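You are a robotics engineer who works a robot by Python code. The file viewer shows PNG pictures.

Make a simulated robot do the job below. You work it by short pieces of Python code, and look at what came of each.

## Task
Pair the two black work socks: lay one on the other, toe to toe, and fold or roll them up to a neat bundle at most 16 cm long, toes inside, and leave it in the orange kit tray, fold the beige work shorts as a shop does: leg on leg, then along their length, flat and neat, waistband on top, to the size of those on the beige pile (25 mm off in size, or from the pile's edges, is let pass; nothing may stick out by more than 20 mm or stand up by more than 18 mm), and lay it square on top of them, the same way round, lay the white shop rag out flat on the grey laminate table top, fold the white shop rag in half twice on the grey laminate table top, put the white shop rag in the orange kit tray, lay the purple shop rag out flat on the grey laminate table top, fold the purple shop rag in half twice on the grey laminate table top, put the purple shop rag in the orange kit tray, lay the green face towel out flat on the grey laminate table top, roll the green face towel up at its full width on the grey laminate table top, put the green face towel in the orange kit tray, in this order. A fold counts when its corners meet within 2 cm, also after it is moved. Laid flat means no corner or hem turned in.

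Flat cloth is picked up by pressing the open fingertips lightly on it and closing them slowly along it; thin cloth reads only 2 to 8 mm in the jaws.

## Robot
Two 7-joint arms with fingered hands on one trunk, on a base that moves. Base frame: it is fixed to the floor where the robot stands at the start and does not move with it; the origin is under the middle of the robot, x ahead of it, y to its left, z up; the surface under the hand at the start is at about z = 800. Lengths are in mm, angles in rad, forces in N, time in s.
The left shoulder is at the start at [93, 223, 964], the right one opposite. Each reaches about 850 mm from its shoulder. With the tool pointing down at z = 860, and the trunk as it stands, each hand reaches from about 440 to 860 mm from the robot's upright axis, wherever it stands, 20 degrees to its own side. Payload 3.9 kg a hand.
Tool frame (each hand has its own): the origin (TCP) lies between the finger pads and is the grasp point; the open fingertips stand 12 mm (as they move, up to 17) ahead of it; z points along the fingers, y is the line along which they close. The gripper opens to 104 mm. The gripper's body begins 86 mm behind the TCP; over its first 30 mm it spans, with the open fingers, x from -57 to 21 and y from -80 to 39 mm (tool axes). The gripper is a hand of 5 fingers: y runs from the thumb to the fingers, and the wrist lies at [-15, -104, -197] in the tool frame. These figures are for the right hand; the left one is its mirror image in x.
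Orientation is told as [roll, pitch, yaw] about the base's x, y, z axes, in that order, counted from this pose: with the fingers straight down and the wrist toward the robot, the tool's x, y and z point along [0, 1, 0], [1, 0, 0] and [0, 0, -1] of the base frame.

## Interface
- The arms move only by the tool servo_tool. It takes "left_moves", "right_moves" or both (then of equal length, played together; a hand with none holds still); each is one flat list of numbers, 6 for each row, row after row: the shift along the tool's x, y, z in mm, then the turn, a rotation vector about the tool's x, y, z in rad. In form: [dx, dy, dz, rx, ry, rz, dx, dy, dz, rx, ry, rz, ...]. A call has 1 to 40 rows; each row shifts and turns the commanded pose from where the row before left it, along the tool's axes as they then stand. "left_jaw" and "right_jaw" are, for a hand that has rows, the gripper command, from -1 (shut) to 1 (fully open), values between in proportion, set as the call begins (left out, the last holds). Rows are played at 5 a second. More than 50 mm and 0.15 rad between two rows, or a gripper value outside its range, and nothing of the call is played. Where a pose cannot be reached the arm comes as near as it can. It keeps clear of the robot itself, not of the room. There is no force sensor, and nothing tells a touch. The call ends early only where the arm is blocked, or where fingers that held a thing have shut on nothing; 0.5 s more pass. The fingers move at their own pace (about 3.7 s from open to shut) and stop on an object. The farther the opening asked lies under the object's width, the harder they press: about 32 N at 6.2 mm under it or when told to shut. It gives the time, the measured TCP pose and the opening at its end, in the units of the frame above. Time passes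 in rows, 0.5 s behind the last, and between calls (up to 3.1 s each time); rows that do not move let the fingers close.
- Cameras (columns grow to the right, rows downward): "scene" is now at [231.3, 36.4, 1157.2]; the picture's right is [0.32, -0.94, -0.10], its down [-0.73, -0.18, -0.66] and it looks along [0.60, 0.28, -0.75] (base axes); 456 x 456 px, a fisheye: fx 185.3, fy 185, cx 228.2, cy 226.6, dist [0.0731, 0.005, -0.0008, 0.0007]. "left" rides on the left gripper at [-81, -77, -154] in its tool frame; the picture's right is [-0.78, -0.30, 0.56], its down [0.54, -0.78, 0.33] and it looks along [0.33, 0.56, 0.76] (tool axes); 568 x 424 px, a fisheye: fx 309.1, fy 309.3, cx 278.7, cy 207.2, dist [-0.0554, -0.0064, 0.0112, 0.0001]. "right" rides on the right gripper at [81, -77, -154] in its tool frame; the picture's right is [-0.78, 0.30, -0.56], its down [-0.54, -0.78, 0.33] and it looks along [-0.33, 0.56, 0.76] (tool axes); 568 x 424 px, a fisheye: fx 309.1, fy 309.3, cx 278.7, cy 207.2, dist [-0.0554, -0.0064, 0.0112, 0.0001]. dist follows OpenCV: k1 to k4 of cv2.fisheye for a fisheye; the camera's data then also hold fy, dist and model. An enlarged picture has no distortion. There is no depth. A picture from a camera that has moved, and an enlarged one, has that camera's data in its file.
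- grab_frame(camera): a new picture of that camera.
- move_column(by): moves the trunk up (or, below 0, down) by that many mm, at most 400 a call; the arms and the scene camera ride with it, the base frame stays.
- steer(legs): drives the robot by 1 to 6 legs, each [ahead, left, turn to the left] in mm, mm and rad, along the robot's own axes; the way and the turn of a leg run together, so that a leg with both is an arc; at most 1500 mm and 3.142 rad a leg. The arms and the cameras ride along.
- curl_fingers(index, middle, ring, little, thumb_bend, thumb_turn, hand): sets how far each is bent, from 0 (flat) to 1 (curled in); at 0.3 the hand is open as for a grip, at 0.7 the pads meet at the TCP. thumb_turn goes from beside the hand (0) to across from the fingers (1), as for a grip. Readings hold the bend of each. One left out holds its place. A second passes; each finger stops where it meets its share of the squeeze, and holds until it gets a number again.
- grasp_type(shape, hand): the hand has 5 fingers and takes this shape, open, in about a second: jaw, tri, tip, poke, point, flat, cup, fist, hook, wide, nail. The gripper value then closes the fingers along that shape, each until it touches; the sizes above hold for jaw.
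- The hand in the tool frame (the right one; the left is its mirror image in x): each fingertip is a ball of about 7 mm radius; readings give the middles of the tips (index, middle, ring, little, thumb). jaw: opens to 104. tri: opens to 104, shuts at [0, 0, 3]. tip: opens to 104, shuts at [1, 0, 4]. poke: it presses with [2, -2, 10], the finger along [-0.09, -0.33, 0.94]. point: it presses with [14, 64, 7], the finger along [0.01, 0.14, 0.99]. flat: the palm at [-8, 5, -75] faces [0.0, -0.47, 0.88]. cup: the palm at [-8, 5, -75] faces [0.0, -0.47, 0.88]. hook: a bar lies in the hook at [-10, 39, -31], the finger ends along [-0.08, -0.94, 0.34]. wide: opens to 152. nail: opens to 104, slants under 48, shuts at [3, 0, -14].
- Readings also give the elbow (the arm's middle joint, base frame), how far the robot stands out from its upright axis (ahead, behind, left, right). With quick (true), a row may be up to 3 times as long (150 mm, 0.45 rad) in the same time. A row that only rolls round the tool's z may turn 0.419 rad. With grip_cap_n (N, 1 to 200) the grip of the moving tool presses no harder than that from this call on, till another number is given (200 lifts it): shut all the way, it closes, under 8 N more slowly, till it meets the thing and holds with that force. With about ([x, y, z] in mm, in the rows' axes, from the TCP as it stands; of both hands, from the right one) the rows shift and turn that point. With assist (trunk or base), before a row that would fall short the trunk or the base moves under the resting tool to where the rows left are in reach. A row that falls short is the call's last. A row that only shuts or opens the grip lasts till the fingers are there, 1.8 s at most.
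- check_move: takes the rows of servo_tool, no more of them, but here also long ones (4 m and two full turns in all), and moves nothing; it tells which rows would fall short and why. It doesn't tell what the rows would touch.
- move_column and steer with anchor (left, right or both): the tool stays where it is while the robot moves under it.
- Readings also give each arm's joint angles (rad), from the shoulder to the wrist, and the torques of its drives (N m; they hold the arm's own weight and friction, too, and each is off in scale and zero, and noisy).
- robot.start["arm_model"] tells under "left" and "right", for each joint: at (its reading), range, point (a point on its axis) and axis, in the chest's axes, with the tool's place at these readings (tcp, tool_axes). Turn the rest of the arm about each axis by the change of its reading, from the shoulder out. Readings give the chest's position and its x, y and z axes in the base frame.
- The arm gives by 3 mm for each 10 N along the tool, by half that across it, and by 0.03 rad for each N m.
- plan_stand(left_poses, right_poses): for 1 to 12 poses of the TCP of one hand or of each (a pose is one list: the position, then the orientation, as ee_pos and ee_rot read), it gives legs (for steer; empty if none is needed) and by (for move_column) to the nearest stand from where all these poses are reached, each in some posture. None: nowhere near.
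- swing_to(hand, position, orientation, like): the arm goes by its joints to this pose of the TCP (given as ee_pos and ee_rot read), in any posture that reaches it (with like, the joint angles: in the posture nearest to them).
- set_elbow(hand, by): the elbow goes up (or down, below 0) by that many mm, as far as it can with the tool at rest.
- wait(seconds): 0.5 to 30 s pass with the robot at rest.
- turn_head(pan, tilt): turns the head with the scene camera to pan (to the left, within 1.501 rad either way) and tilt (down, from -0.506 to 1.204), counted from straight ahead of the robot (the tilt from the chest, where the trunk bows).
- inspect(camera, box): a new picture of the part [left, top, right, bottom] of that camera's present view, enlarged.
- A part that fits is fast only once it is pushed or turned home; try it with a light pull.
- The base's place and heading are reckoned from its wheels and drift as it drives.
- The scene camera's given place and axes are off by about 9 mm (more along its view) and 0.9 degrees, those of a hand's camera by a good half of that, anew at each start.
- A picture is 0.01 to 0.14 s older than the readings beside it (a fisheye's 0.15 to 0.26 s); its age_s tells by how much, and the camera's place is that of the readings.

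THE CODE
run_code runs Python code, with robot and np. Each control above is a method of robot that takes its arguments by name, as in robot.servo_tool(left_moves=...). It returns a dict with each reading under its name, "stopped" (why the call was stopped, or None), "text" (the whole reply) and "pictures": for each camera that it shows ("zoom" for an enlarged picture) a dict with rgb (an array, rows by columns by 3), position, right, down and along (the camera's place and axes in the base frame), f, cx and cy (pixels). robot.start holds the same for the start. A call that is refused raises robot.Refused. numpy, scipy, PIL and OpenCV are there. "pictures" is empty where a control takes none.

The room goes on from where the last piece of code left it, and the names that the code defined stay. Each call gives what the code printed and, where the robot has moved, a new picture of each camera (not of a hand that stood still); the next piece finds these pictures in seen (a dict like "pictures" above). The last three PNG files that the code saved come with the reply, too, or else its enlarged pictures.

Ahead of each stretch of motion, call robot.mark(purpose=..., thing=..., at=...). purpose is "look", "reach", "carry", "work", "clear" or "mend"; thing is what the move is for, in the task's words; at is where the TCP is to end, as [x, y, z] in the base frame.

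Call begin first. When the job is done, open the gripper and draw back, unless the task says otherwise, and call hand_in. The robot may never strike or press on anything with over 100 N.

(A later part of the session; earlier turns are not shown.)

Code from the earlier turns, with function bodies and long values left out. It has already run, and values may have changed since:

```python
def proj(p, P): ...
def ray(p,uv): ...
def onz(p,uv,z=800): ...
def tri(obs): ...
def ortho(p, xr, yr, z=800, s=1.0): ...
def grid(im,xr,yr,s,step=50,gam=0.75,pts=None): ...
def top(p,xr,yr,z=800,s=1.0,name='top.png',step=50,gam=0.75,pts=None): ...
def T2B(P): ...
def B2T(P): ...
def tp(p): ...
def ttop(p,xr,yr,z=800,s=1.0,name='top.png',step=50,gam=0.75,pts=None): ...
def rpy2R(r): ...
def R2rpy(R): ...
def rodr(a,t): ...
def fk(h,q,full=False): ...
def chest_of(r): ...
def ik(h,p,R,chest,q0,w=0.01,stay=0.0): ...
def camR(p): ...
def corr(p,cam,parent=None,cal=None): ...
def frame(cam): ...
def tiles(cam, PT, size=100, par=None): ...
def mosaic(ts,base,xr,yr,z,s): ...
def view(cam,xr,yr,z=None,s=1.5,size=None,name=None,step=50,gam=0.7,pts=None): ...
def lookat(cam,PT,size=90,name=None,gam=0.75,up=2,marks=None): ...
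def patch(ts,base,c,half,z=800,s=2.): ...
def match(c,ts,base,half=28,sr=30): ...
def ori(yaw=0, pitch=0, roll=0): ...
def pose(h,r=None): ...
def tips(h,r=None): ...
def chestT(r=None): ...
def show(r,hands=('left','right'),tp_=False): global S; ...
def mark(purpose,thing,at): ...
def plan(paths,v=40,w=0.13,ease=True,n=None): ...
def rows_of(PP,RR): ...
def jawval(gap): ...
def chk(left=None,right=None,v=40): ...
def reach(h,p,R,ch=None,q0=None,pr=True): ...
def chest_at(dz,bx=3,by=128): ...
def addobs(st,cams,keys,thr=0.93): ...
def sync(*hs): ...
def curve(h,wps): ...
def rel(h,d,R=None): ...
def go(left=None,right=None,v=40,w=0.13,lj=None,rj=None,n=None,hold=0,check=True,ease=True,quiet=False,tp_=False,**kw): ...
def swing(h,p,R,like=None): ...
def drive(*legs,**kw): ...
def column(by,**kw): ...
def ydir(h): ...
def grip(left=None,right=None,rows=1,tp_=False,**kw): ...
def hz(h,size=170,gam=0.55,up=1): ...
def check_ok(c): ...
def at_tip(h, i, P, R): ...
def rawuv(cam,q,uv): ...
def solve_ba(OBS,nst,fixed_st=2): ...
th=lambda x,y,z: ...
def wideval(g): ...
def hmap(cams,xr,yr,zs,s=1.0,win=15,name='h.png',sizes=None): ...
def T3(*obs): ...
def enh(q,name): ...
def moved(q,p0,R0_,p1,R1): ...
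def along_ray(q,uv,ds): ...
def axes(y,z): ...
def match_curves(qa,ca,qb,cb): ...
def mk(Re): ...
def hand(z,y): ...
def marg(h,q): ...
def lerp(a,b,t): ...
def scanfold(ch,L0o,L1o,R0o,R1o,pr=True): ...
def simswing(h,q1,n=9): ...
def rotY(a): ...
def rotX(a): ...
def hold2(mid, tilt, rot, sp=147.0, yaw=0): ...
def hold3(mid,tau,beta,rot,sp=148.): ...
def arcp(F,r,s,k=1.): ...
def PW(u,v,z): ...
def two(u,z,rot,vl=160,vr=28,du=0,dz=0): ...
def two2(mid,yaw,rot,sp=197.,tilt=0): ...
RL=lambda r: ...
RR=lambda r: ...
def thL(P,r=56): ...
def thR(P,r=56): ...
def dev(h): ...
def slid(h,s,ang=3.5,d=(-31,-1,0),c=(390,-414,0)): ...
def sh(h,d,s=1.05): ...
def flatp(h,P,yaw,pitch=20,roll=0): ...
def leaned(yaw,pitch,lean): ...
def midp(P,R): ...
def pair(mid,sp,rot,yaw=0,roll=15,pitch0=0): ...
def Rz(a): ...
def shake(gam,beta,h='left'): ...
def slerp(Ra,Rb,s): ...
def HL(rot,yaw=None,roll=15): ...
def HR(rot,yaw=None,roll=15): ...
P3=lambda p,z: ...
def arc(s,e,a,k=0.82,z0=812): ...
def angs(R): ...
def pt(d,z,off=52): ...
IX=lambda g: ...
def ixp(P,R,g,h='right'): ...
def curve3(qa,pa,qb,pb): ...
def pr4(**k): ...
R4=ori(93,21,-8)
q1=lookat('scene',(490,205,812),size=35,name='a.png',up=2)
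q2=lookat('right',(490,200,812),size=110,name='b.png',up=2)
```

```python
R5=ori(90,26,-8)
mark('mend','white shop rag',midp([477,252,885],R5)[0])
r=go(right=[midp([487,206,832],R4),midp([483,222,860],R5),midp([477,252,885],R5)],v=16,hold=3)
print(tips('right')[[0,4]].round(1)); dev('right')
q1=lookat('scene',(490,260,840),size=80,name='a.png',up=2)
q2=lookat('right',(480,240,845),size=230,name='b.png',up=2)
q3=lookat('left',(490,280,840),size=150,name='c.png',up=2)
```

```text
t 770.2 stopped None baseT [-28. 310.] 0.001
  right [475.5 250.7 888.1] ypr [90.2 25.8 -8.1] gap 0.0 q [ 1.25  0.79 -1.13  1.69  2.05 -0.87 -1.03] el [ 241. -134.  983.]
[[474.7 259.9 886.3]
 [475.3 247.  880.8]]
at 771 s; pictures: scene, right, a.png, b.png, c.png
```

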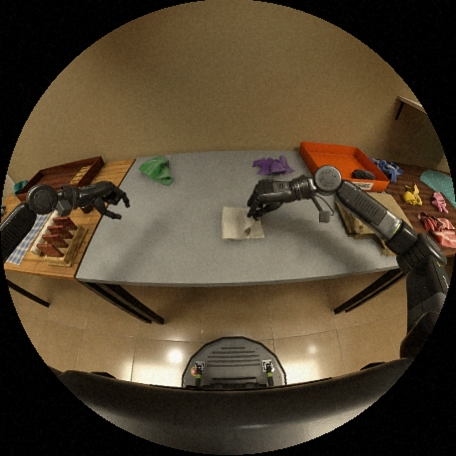

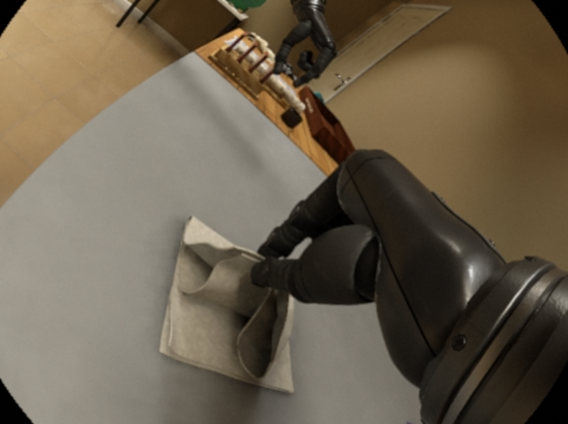

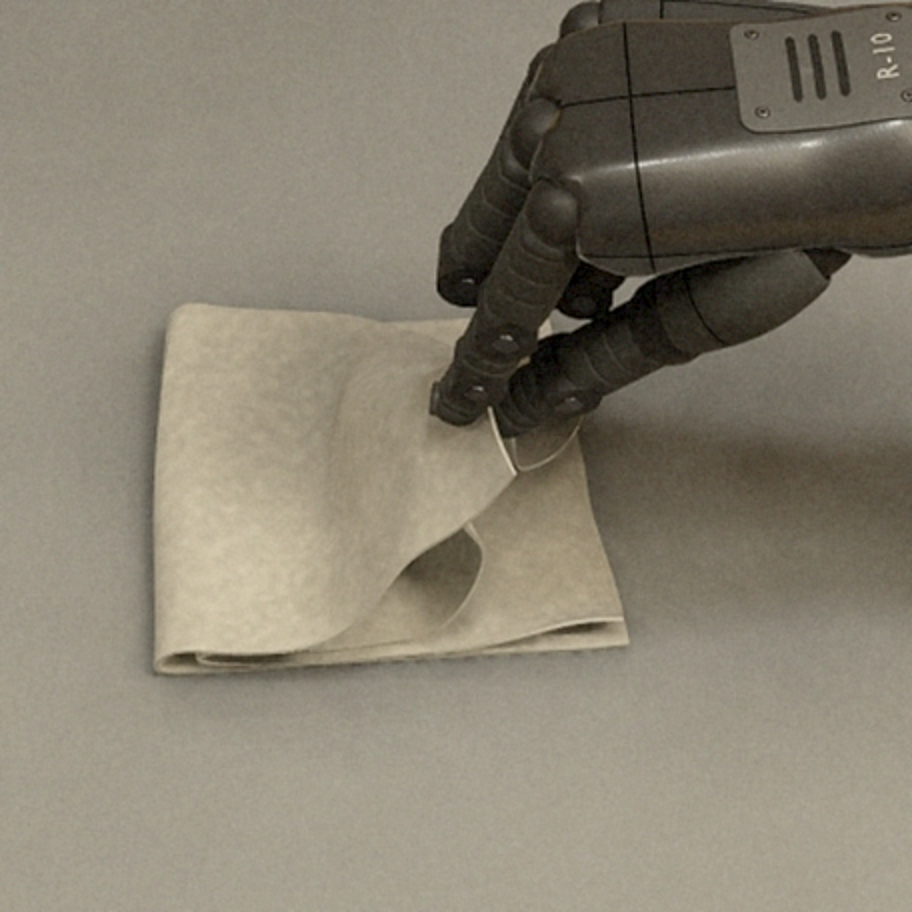

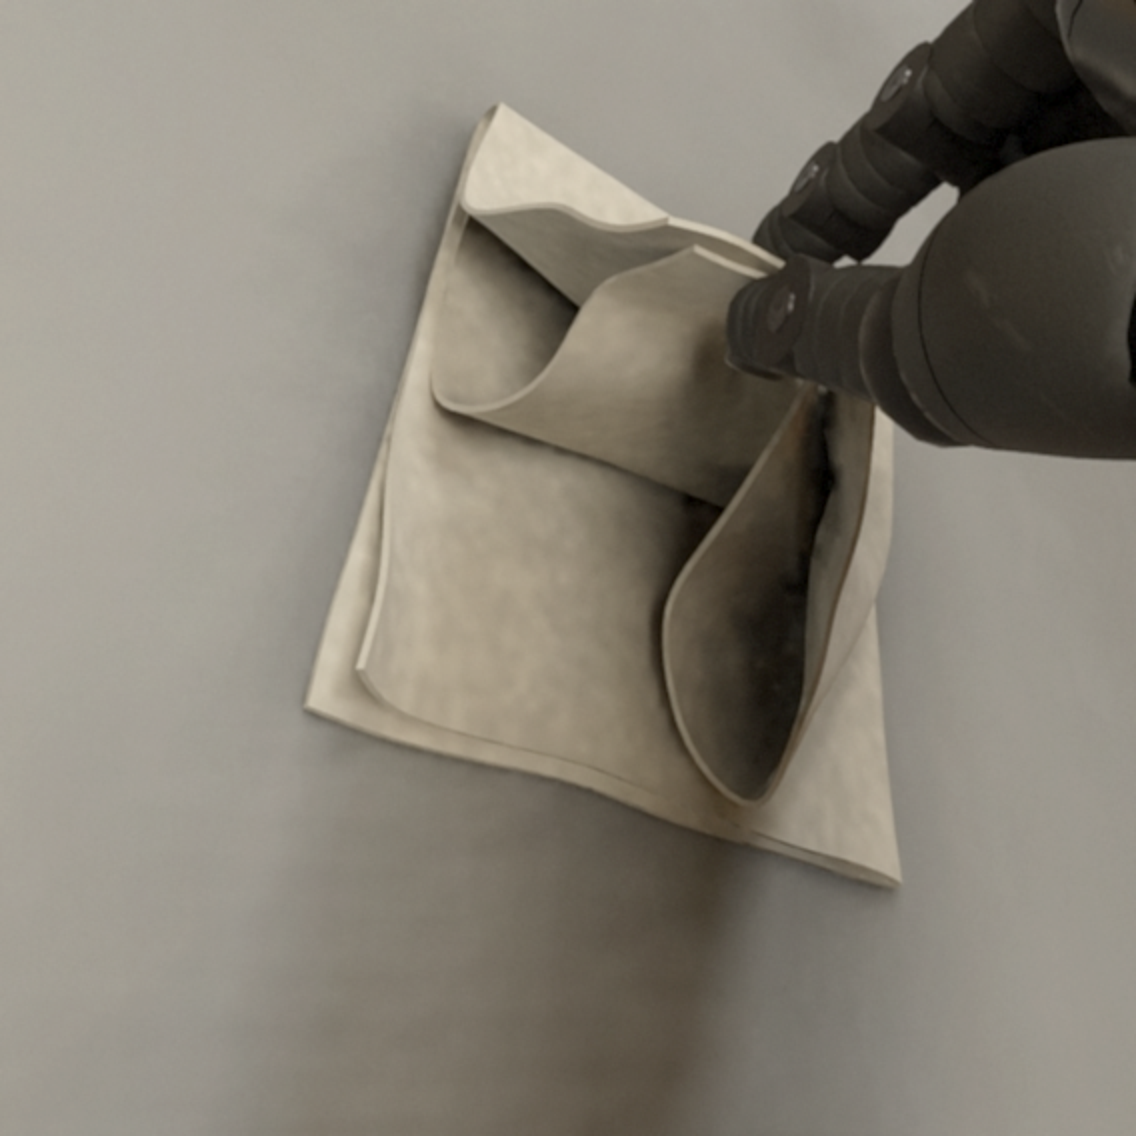

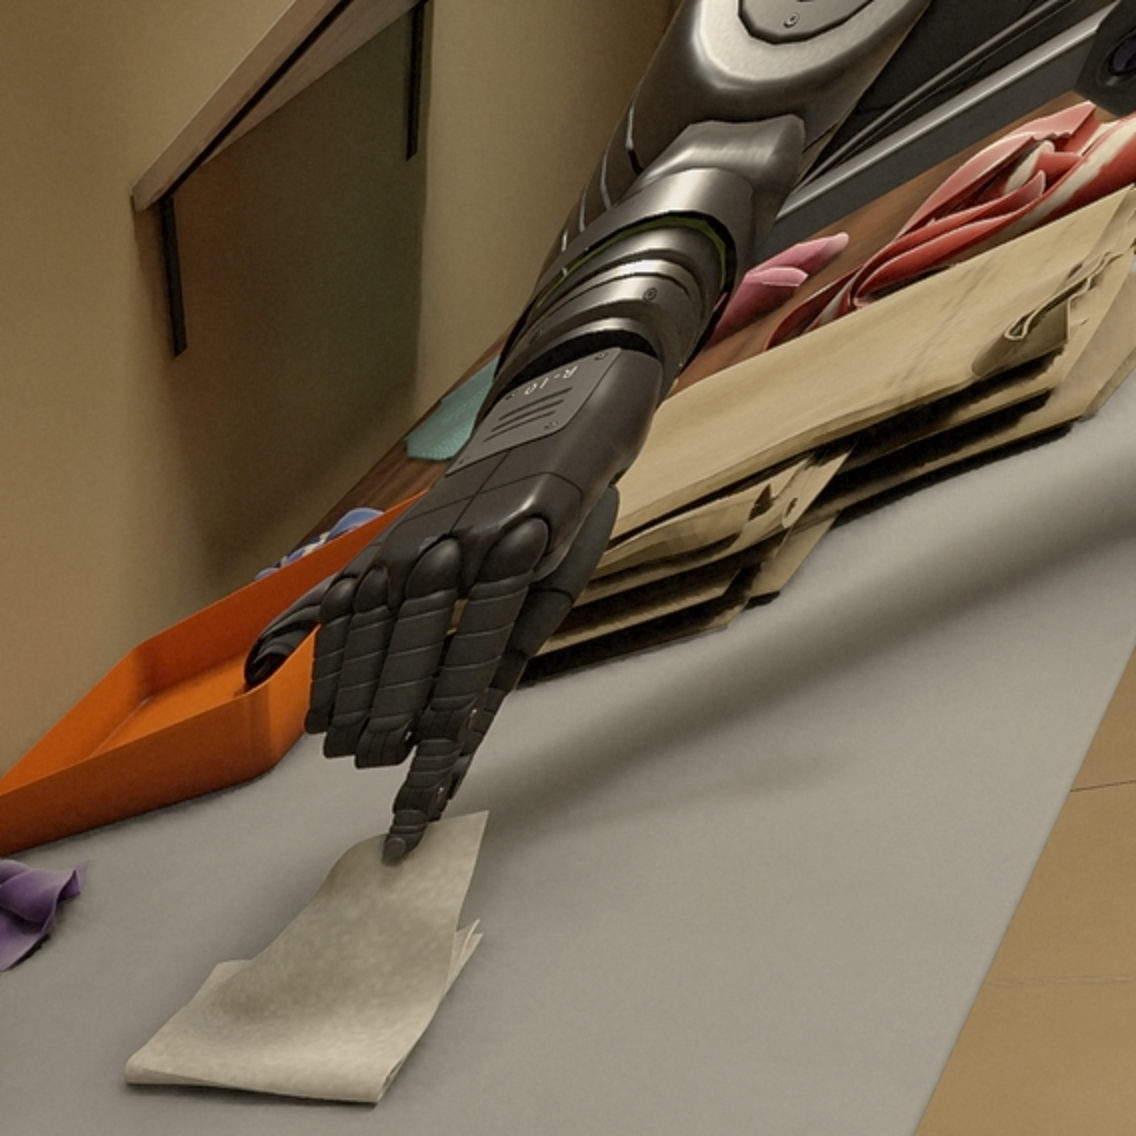

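```python
print('B',T3((q1,(628,644)),(q2,(306,706))))
print('C',T3((q1,(623,620)),(q2,(358,667))))
print('A',T3((q1,(517,474)),(q2,(667,220)),(q3,(488,811))))
print('D',T3((q1,(519,468)),(q2,(696,249))))
print('K',onz(q2,(900,882),804))
print('outer',onz(q1,(154,666),805),'inner',onz(q1,(197,660),806))
v=view('scene',(420,640),(150,380),z=806,s=4,name='a.png',step=20)
q4=lookat('scene',(455,300,810),size=40,name='b.png',up=2)
```

```text
[455.7 206.7 800.3] [0.8 0.8]
B [455.7  206.72 800.34]
[457.  209.5 810.5] [0.5 0.5]
C [457.04 209.47 810.52]
[448.6 247.5 884.8] [0.4 0.3 0.3]
A [448.56 247.49 884.83]
[454.5 246.6 882.8] [1.3 1.3]
D [454.46 246.6  882.82]
K [589.63 213.96 804.  ]
outer [448.43 343.98 805.  ] inner [449.54 331.66 806.  ]
at 771 s; pictures: a.png, b.png
```

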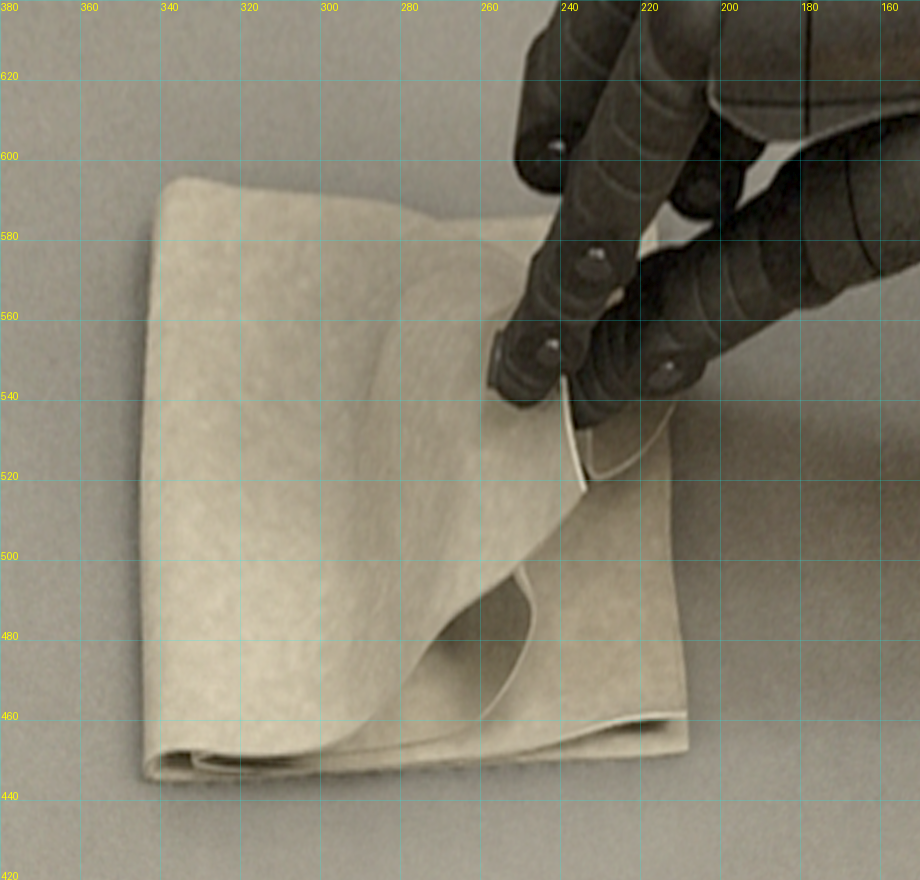

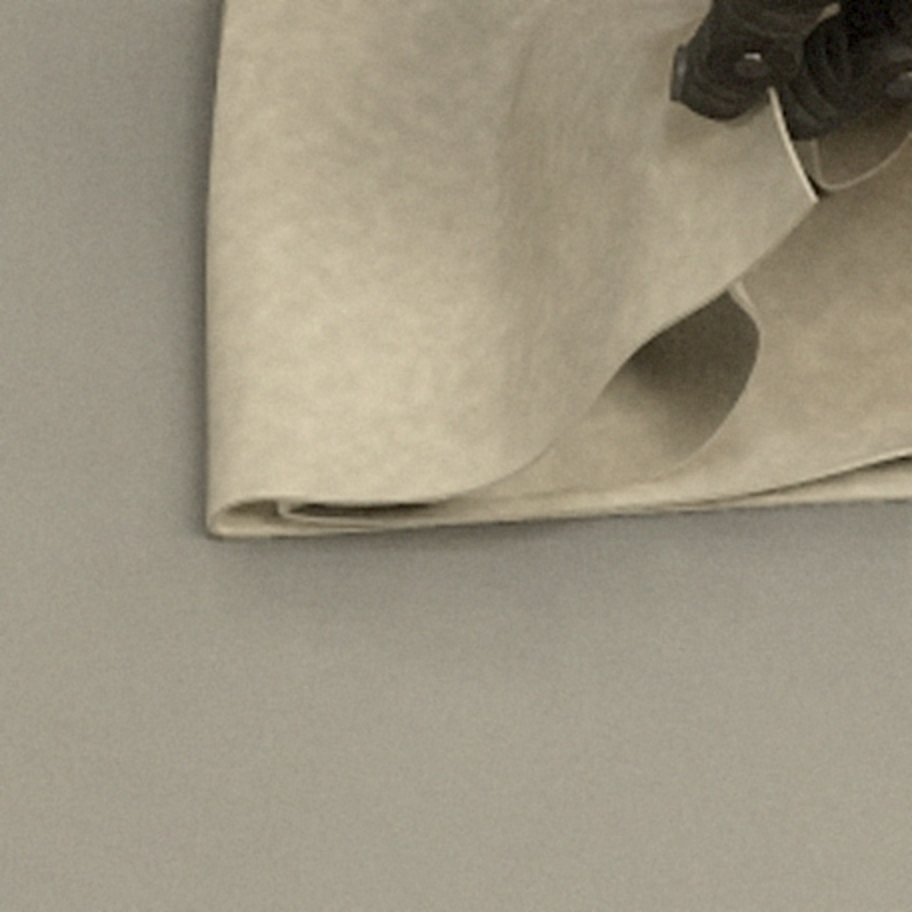

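```python
R6=ori(90,12,-8)
mark('mend','white shop rag',midp([476,345,936],R6)[0])
r=go(right=[midp([476,290,920],ori(90,20,-8)),midp([476,322,938],R6),midp([476,345,936],R6)],v=16,hold=3)
print(tips('right')[[0,4]].round(1)); dev('right')
q1=lookat('scene',(490,290,850),size=90,name='a.png',up=2)
q2=lookat('right',(500,290,840),size=260,name='b.png',up=2)
q3=lookat('left',(500,300,850),size=170,name='c.png',up=2)
```

```text
t 773.6 stopped None baseT [-28. 310.] 0.001
  right [473.8 344.7 938.6] ypr [90.3 11.8 -8.2] gap 0.0 q [ 1.58  0.51 -1.31  1.65  1.77 -0.96 -0.56] el [ 312.  -57. 1049.]
[[472.9 353.2 934.6]
 [473.6 339.4 932.4]]
at 774 s; pictures: scene, right, a.png, b.png, c.png
```

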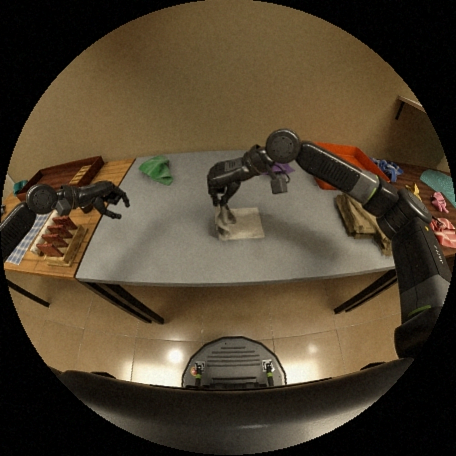

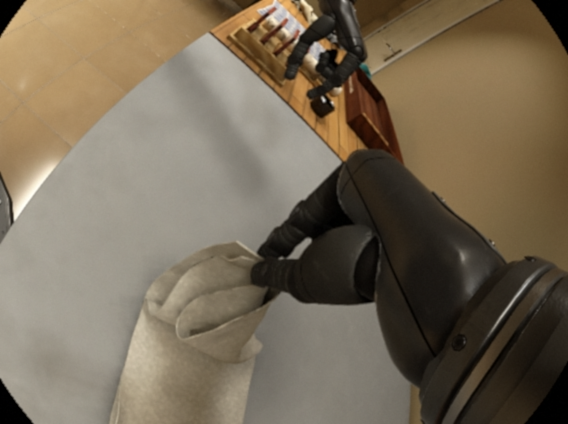

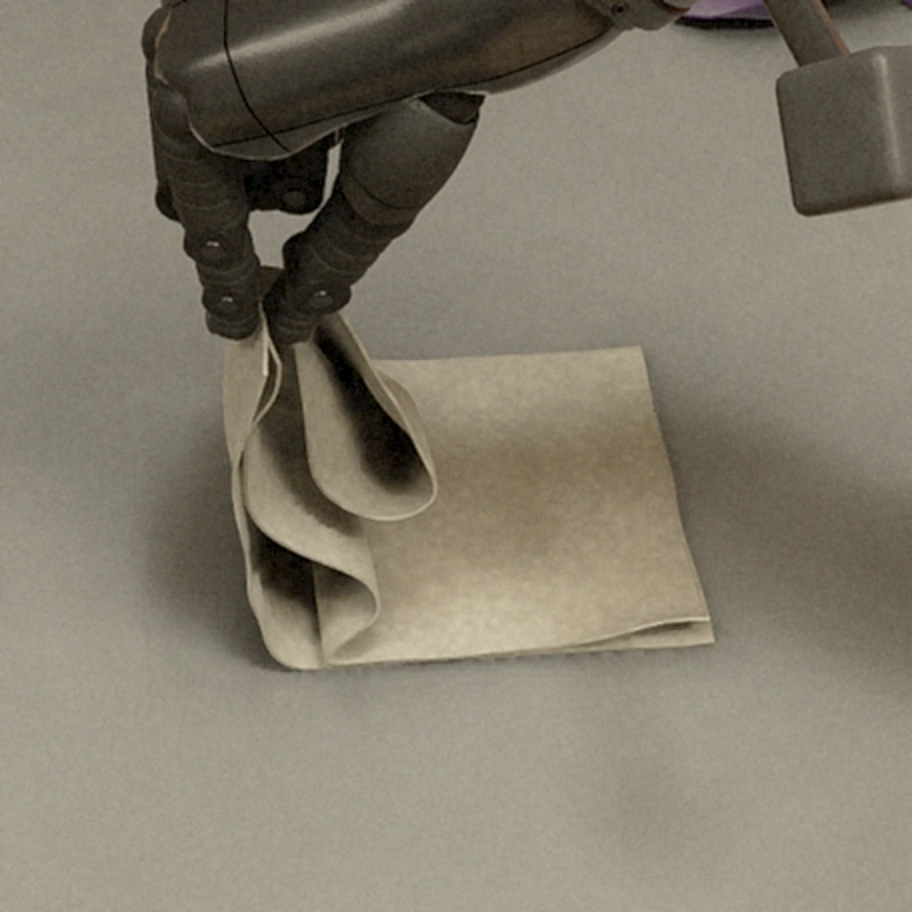

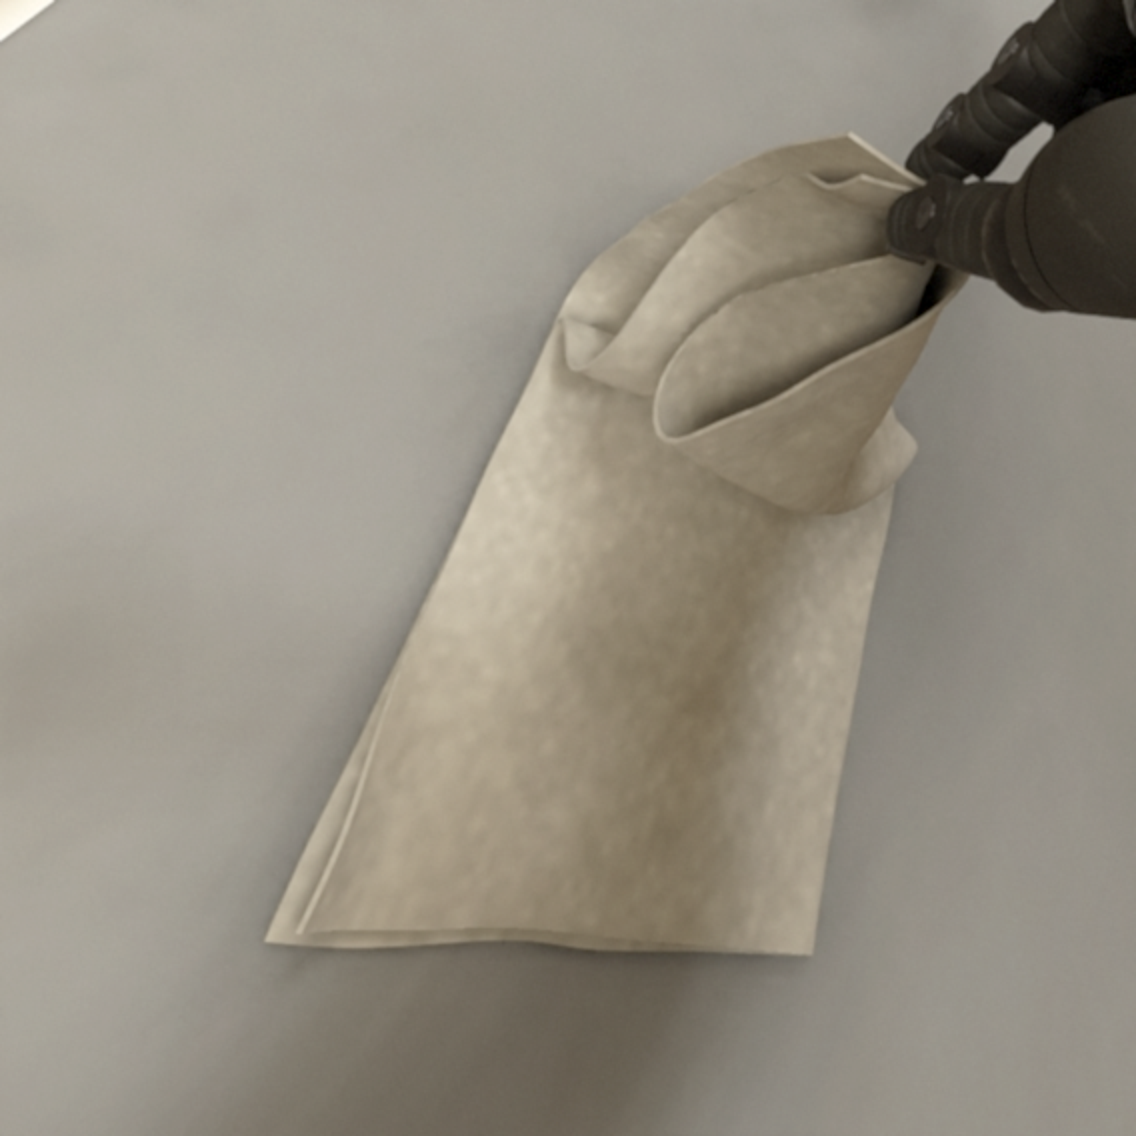

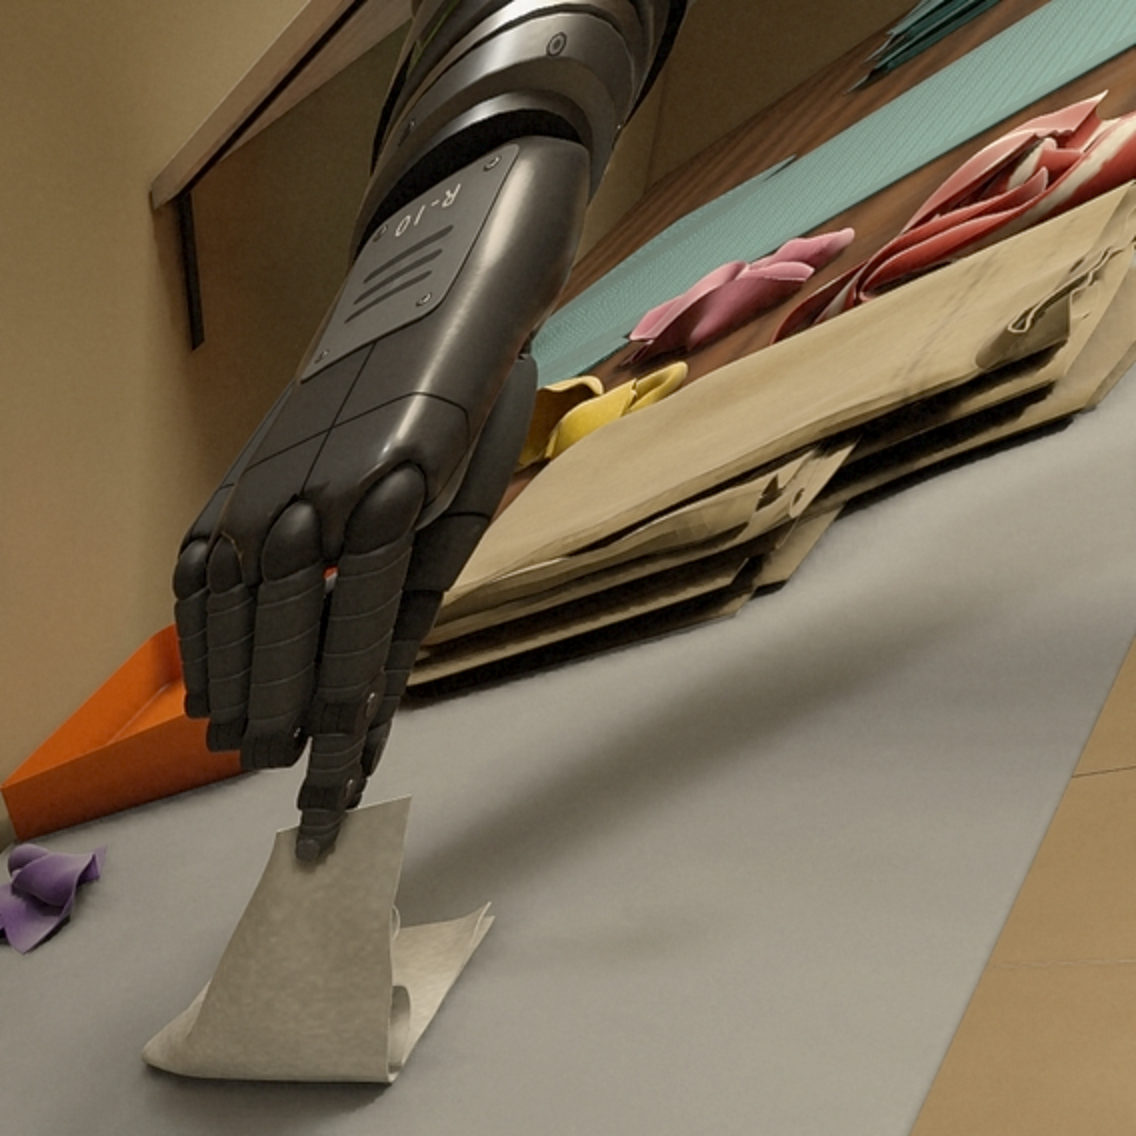

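```python
E2=curve3(q2,[(850,262),(745,293),(690,335),(658,400),(675,440),(760,402),(850,355),(920,318)],q1,[(297,345),(305,420),(312,470),(335,505),(385,520),(425,510),(437,490),(425,445),(400,405),(375,370),(340,315)])
print('inner near edge')
E3=curve3(q2,[(810,175),(720,212),(660,280),(615,340),(580,370),(563,330)],q1,[(280,375),(262,415),(245,460),(250,510),(285,545),(345,572),(378,600),(370,628),(325,660)])
print('O',T3((q2,(917,445)),(q3,(143,1055))))
print('B',T3((q1,(713,641)),(q2,(266,940))),'K',T3((q1,(640,347)),(q2,(812,954))))
for c in ['scene','left','right']:
    pass
print(q1['position'] if 'position' in q1 else q1.keys())
```

```text
(850, 262) [474.9 336.9 906.1] 0.14
(745, 293) [442.3 307.9 924.7] 0.14
(690, 335) [441.4 302.  910.5] 0.13
(658, 400) [461.4 305.  861.5] 0.01
(675, 440) [467.5 297.3 865.6] 0.02
(760, 402) [473.2 305.  888.4] 0.07
(850, 355) [512.2 338.3 861.4] 0.13
(920, 318) [489.  325.8 919.8] 1.85
inner near edge
(810, 175) [453.8 347.6 911.7] 0.11
(720, 212) [453.4 350.8 870.5] 0.19
(660, 280) [452.8 335.2 852. ] 0.14
(615, 340) [453.6 321.5 837.9] 0.2
(580, 370) [462.9 325.1 794.2] 0.04
(563, 330) [446.5 326.1 815.1] 0.04
[582.  343.5 814.2] [1.1 1.1]
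O [582.04 343.49 814.21]
[453.6 206.8 804.4] [0.8 0.8]
[594.2 214.  798.9] [0.8 0.8]
B [453.56 206.76 804.4 ] K [594.2  214.   798.85]
[ 109.55  320.28 1273.35]
at 774 s; pictures: none, as the robot has not moved
```

```python
R7=ori(92,0,-8)
path=[midp([473,385,926],ori(90,8,-8)),midp([470,425,902],ori(91,3,-8)),midp([467,455,868],R7),midp([466,468,840],R7),midp([465.5,469,820],R7)]
print(chk(right=path)['text'][:300])
```

```text
every row is in reach
right fingertips at the last pose, as now bent (base frame): [[272.0, 605.0, 817.0], [276.0, 597.0, 881.0], [291.0, 600.0, 890.0], [302.0, 605.0, 898.0], [278.0, 592.0, 817.0]]
at 774 s; pictures: scene
```

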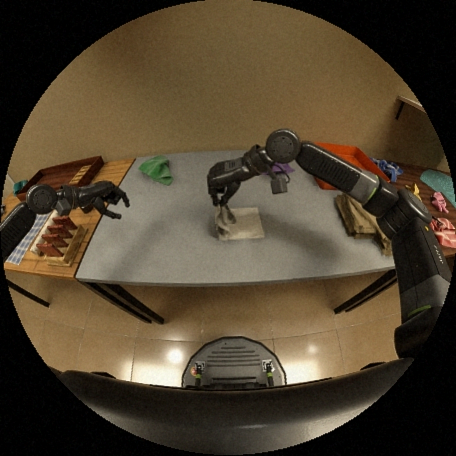

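```python
mark('mend','white shop rag',path[-1][0])
r=go(right=path,v=20,hold=3)
print(tips('right')[[0,4]].round(1)); dev('right')
q1=lookat('scene',(500,360,810),size=110,name='a.png',up=2)
q2=lookat('right',(490,420,815),size=300,name='b.png',up=2)
q3=lookat('left',(500,400,810),size=200,name='c.png',up=2)
```

```text
t 776.8 stopped None baseT [-28. 310.] 0.001
  right [463.8 468.5 822. ] ypr [91.9 -0.2 -8.2] gap 0.0 q [ 1.54  0.08 -1.54  1.35  1.53 -0.9  -0.43] el [ 343.   80. 1030.]
[[462.8 476.  816.3]
 [463.8 462.  817. ]]
at 777 s; pictures: scene, right, a.png, b.png, c.png
```

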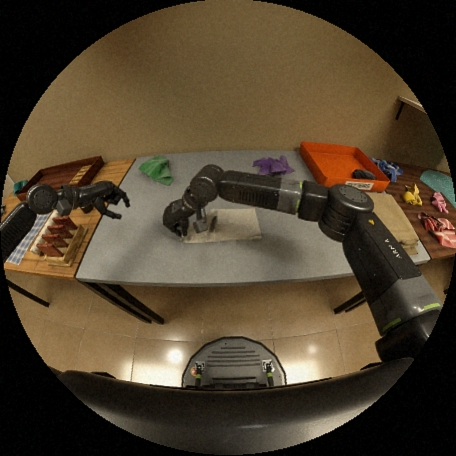

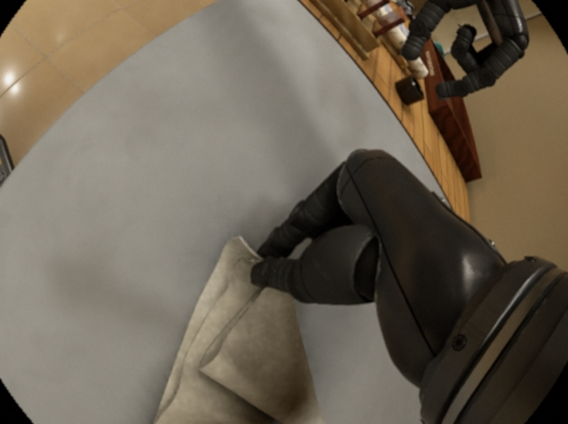

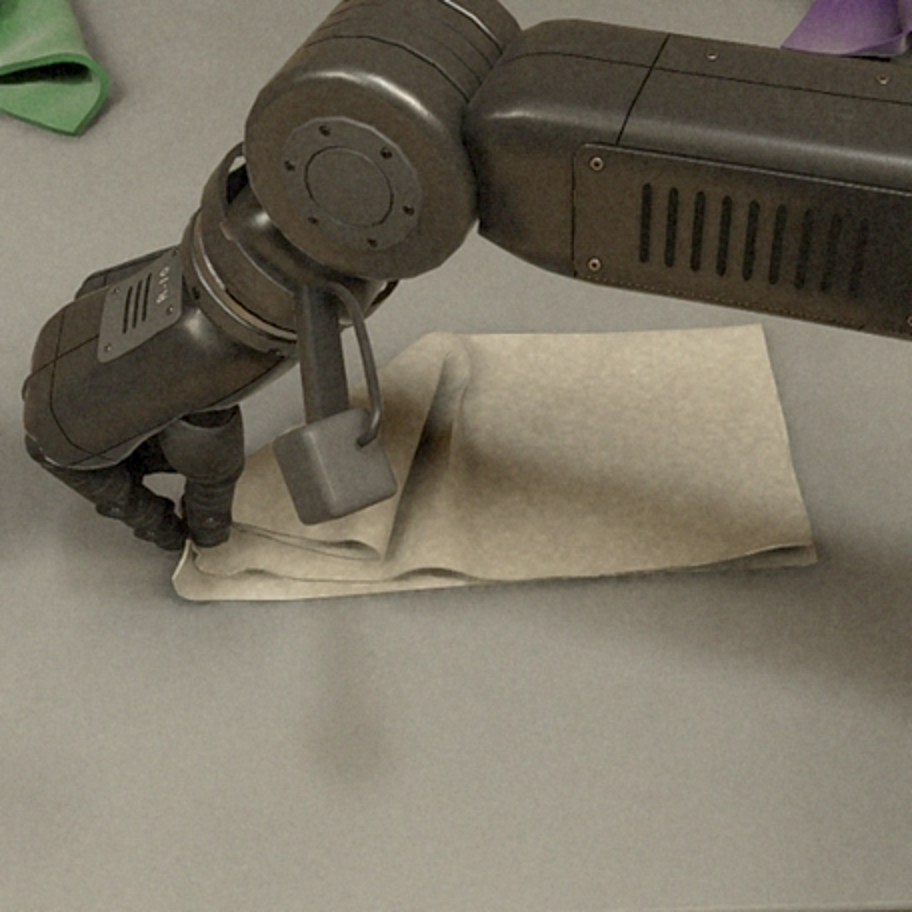

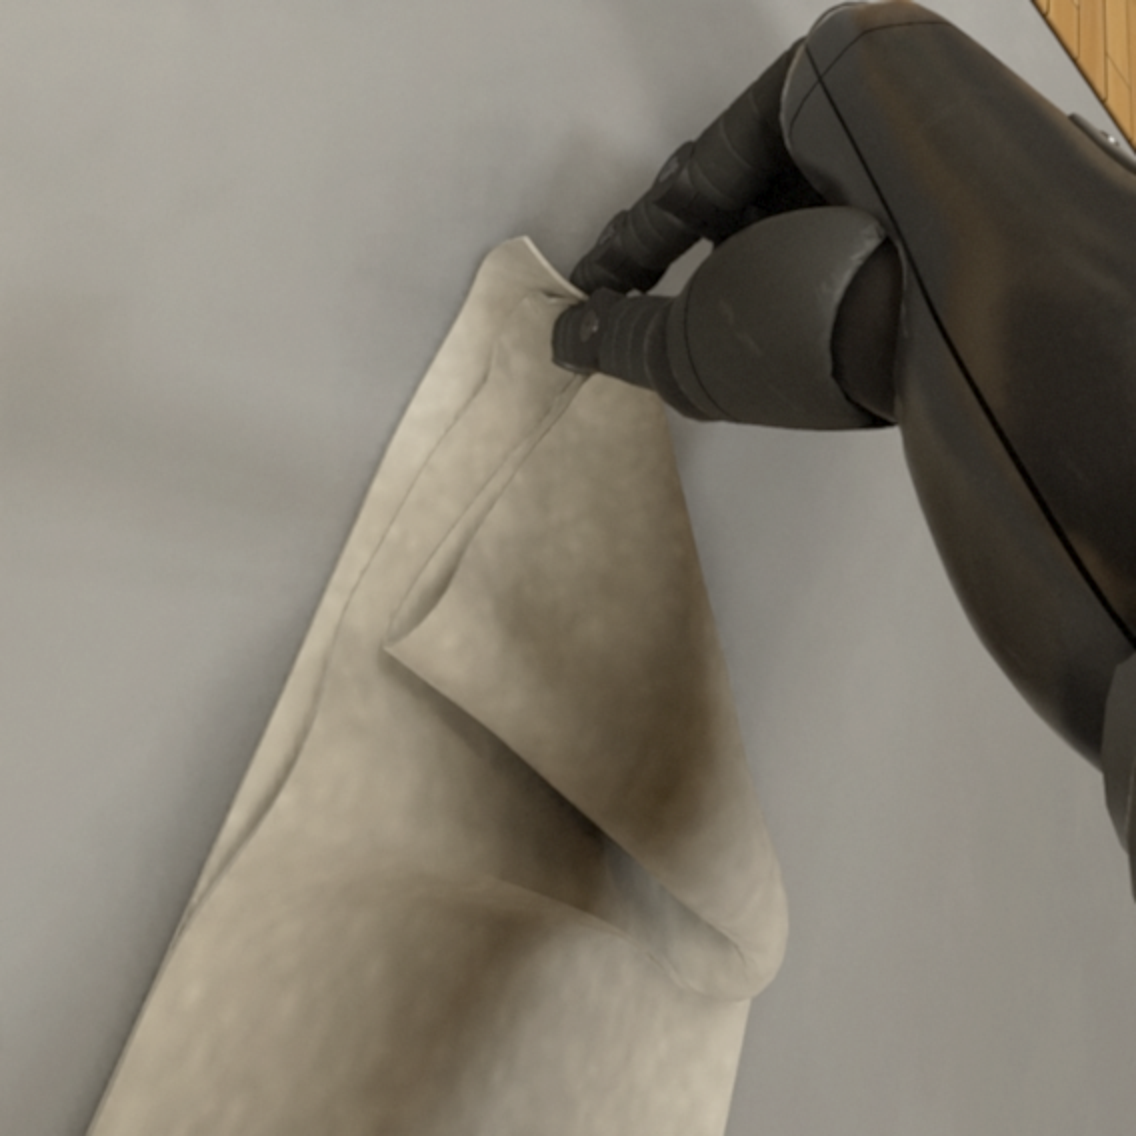

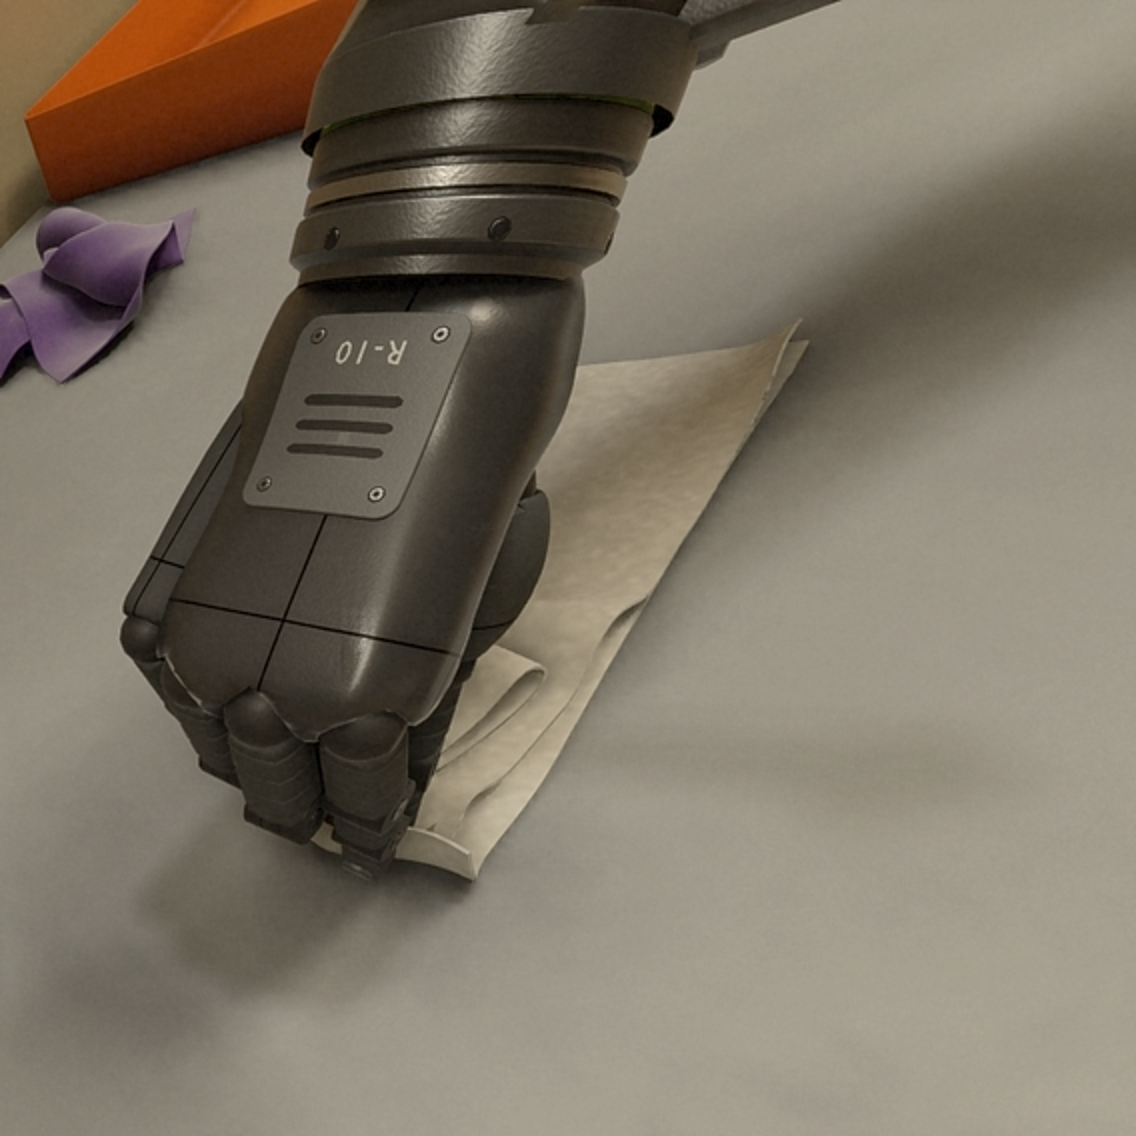

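```python
q1=lookat('scene',(480,375,812),size=36,name='a.png',up=2)
q2=lookat('right',(485,375,812),size=150,name='b.png',up=2)
q3=lookat('left',(470,385,812),size=70,name='c.png',up=2)
```

```text
at 777 s; pictures: a.png, b.png, c.png
```

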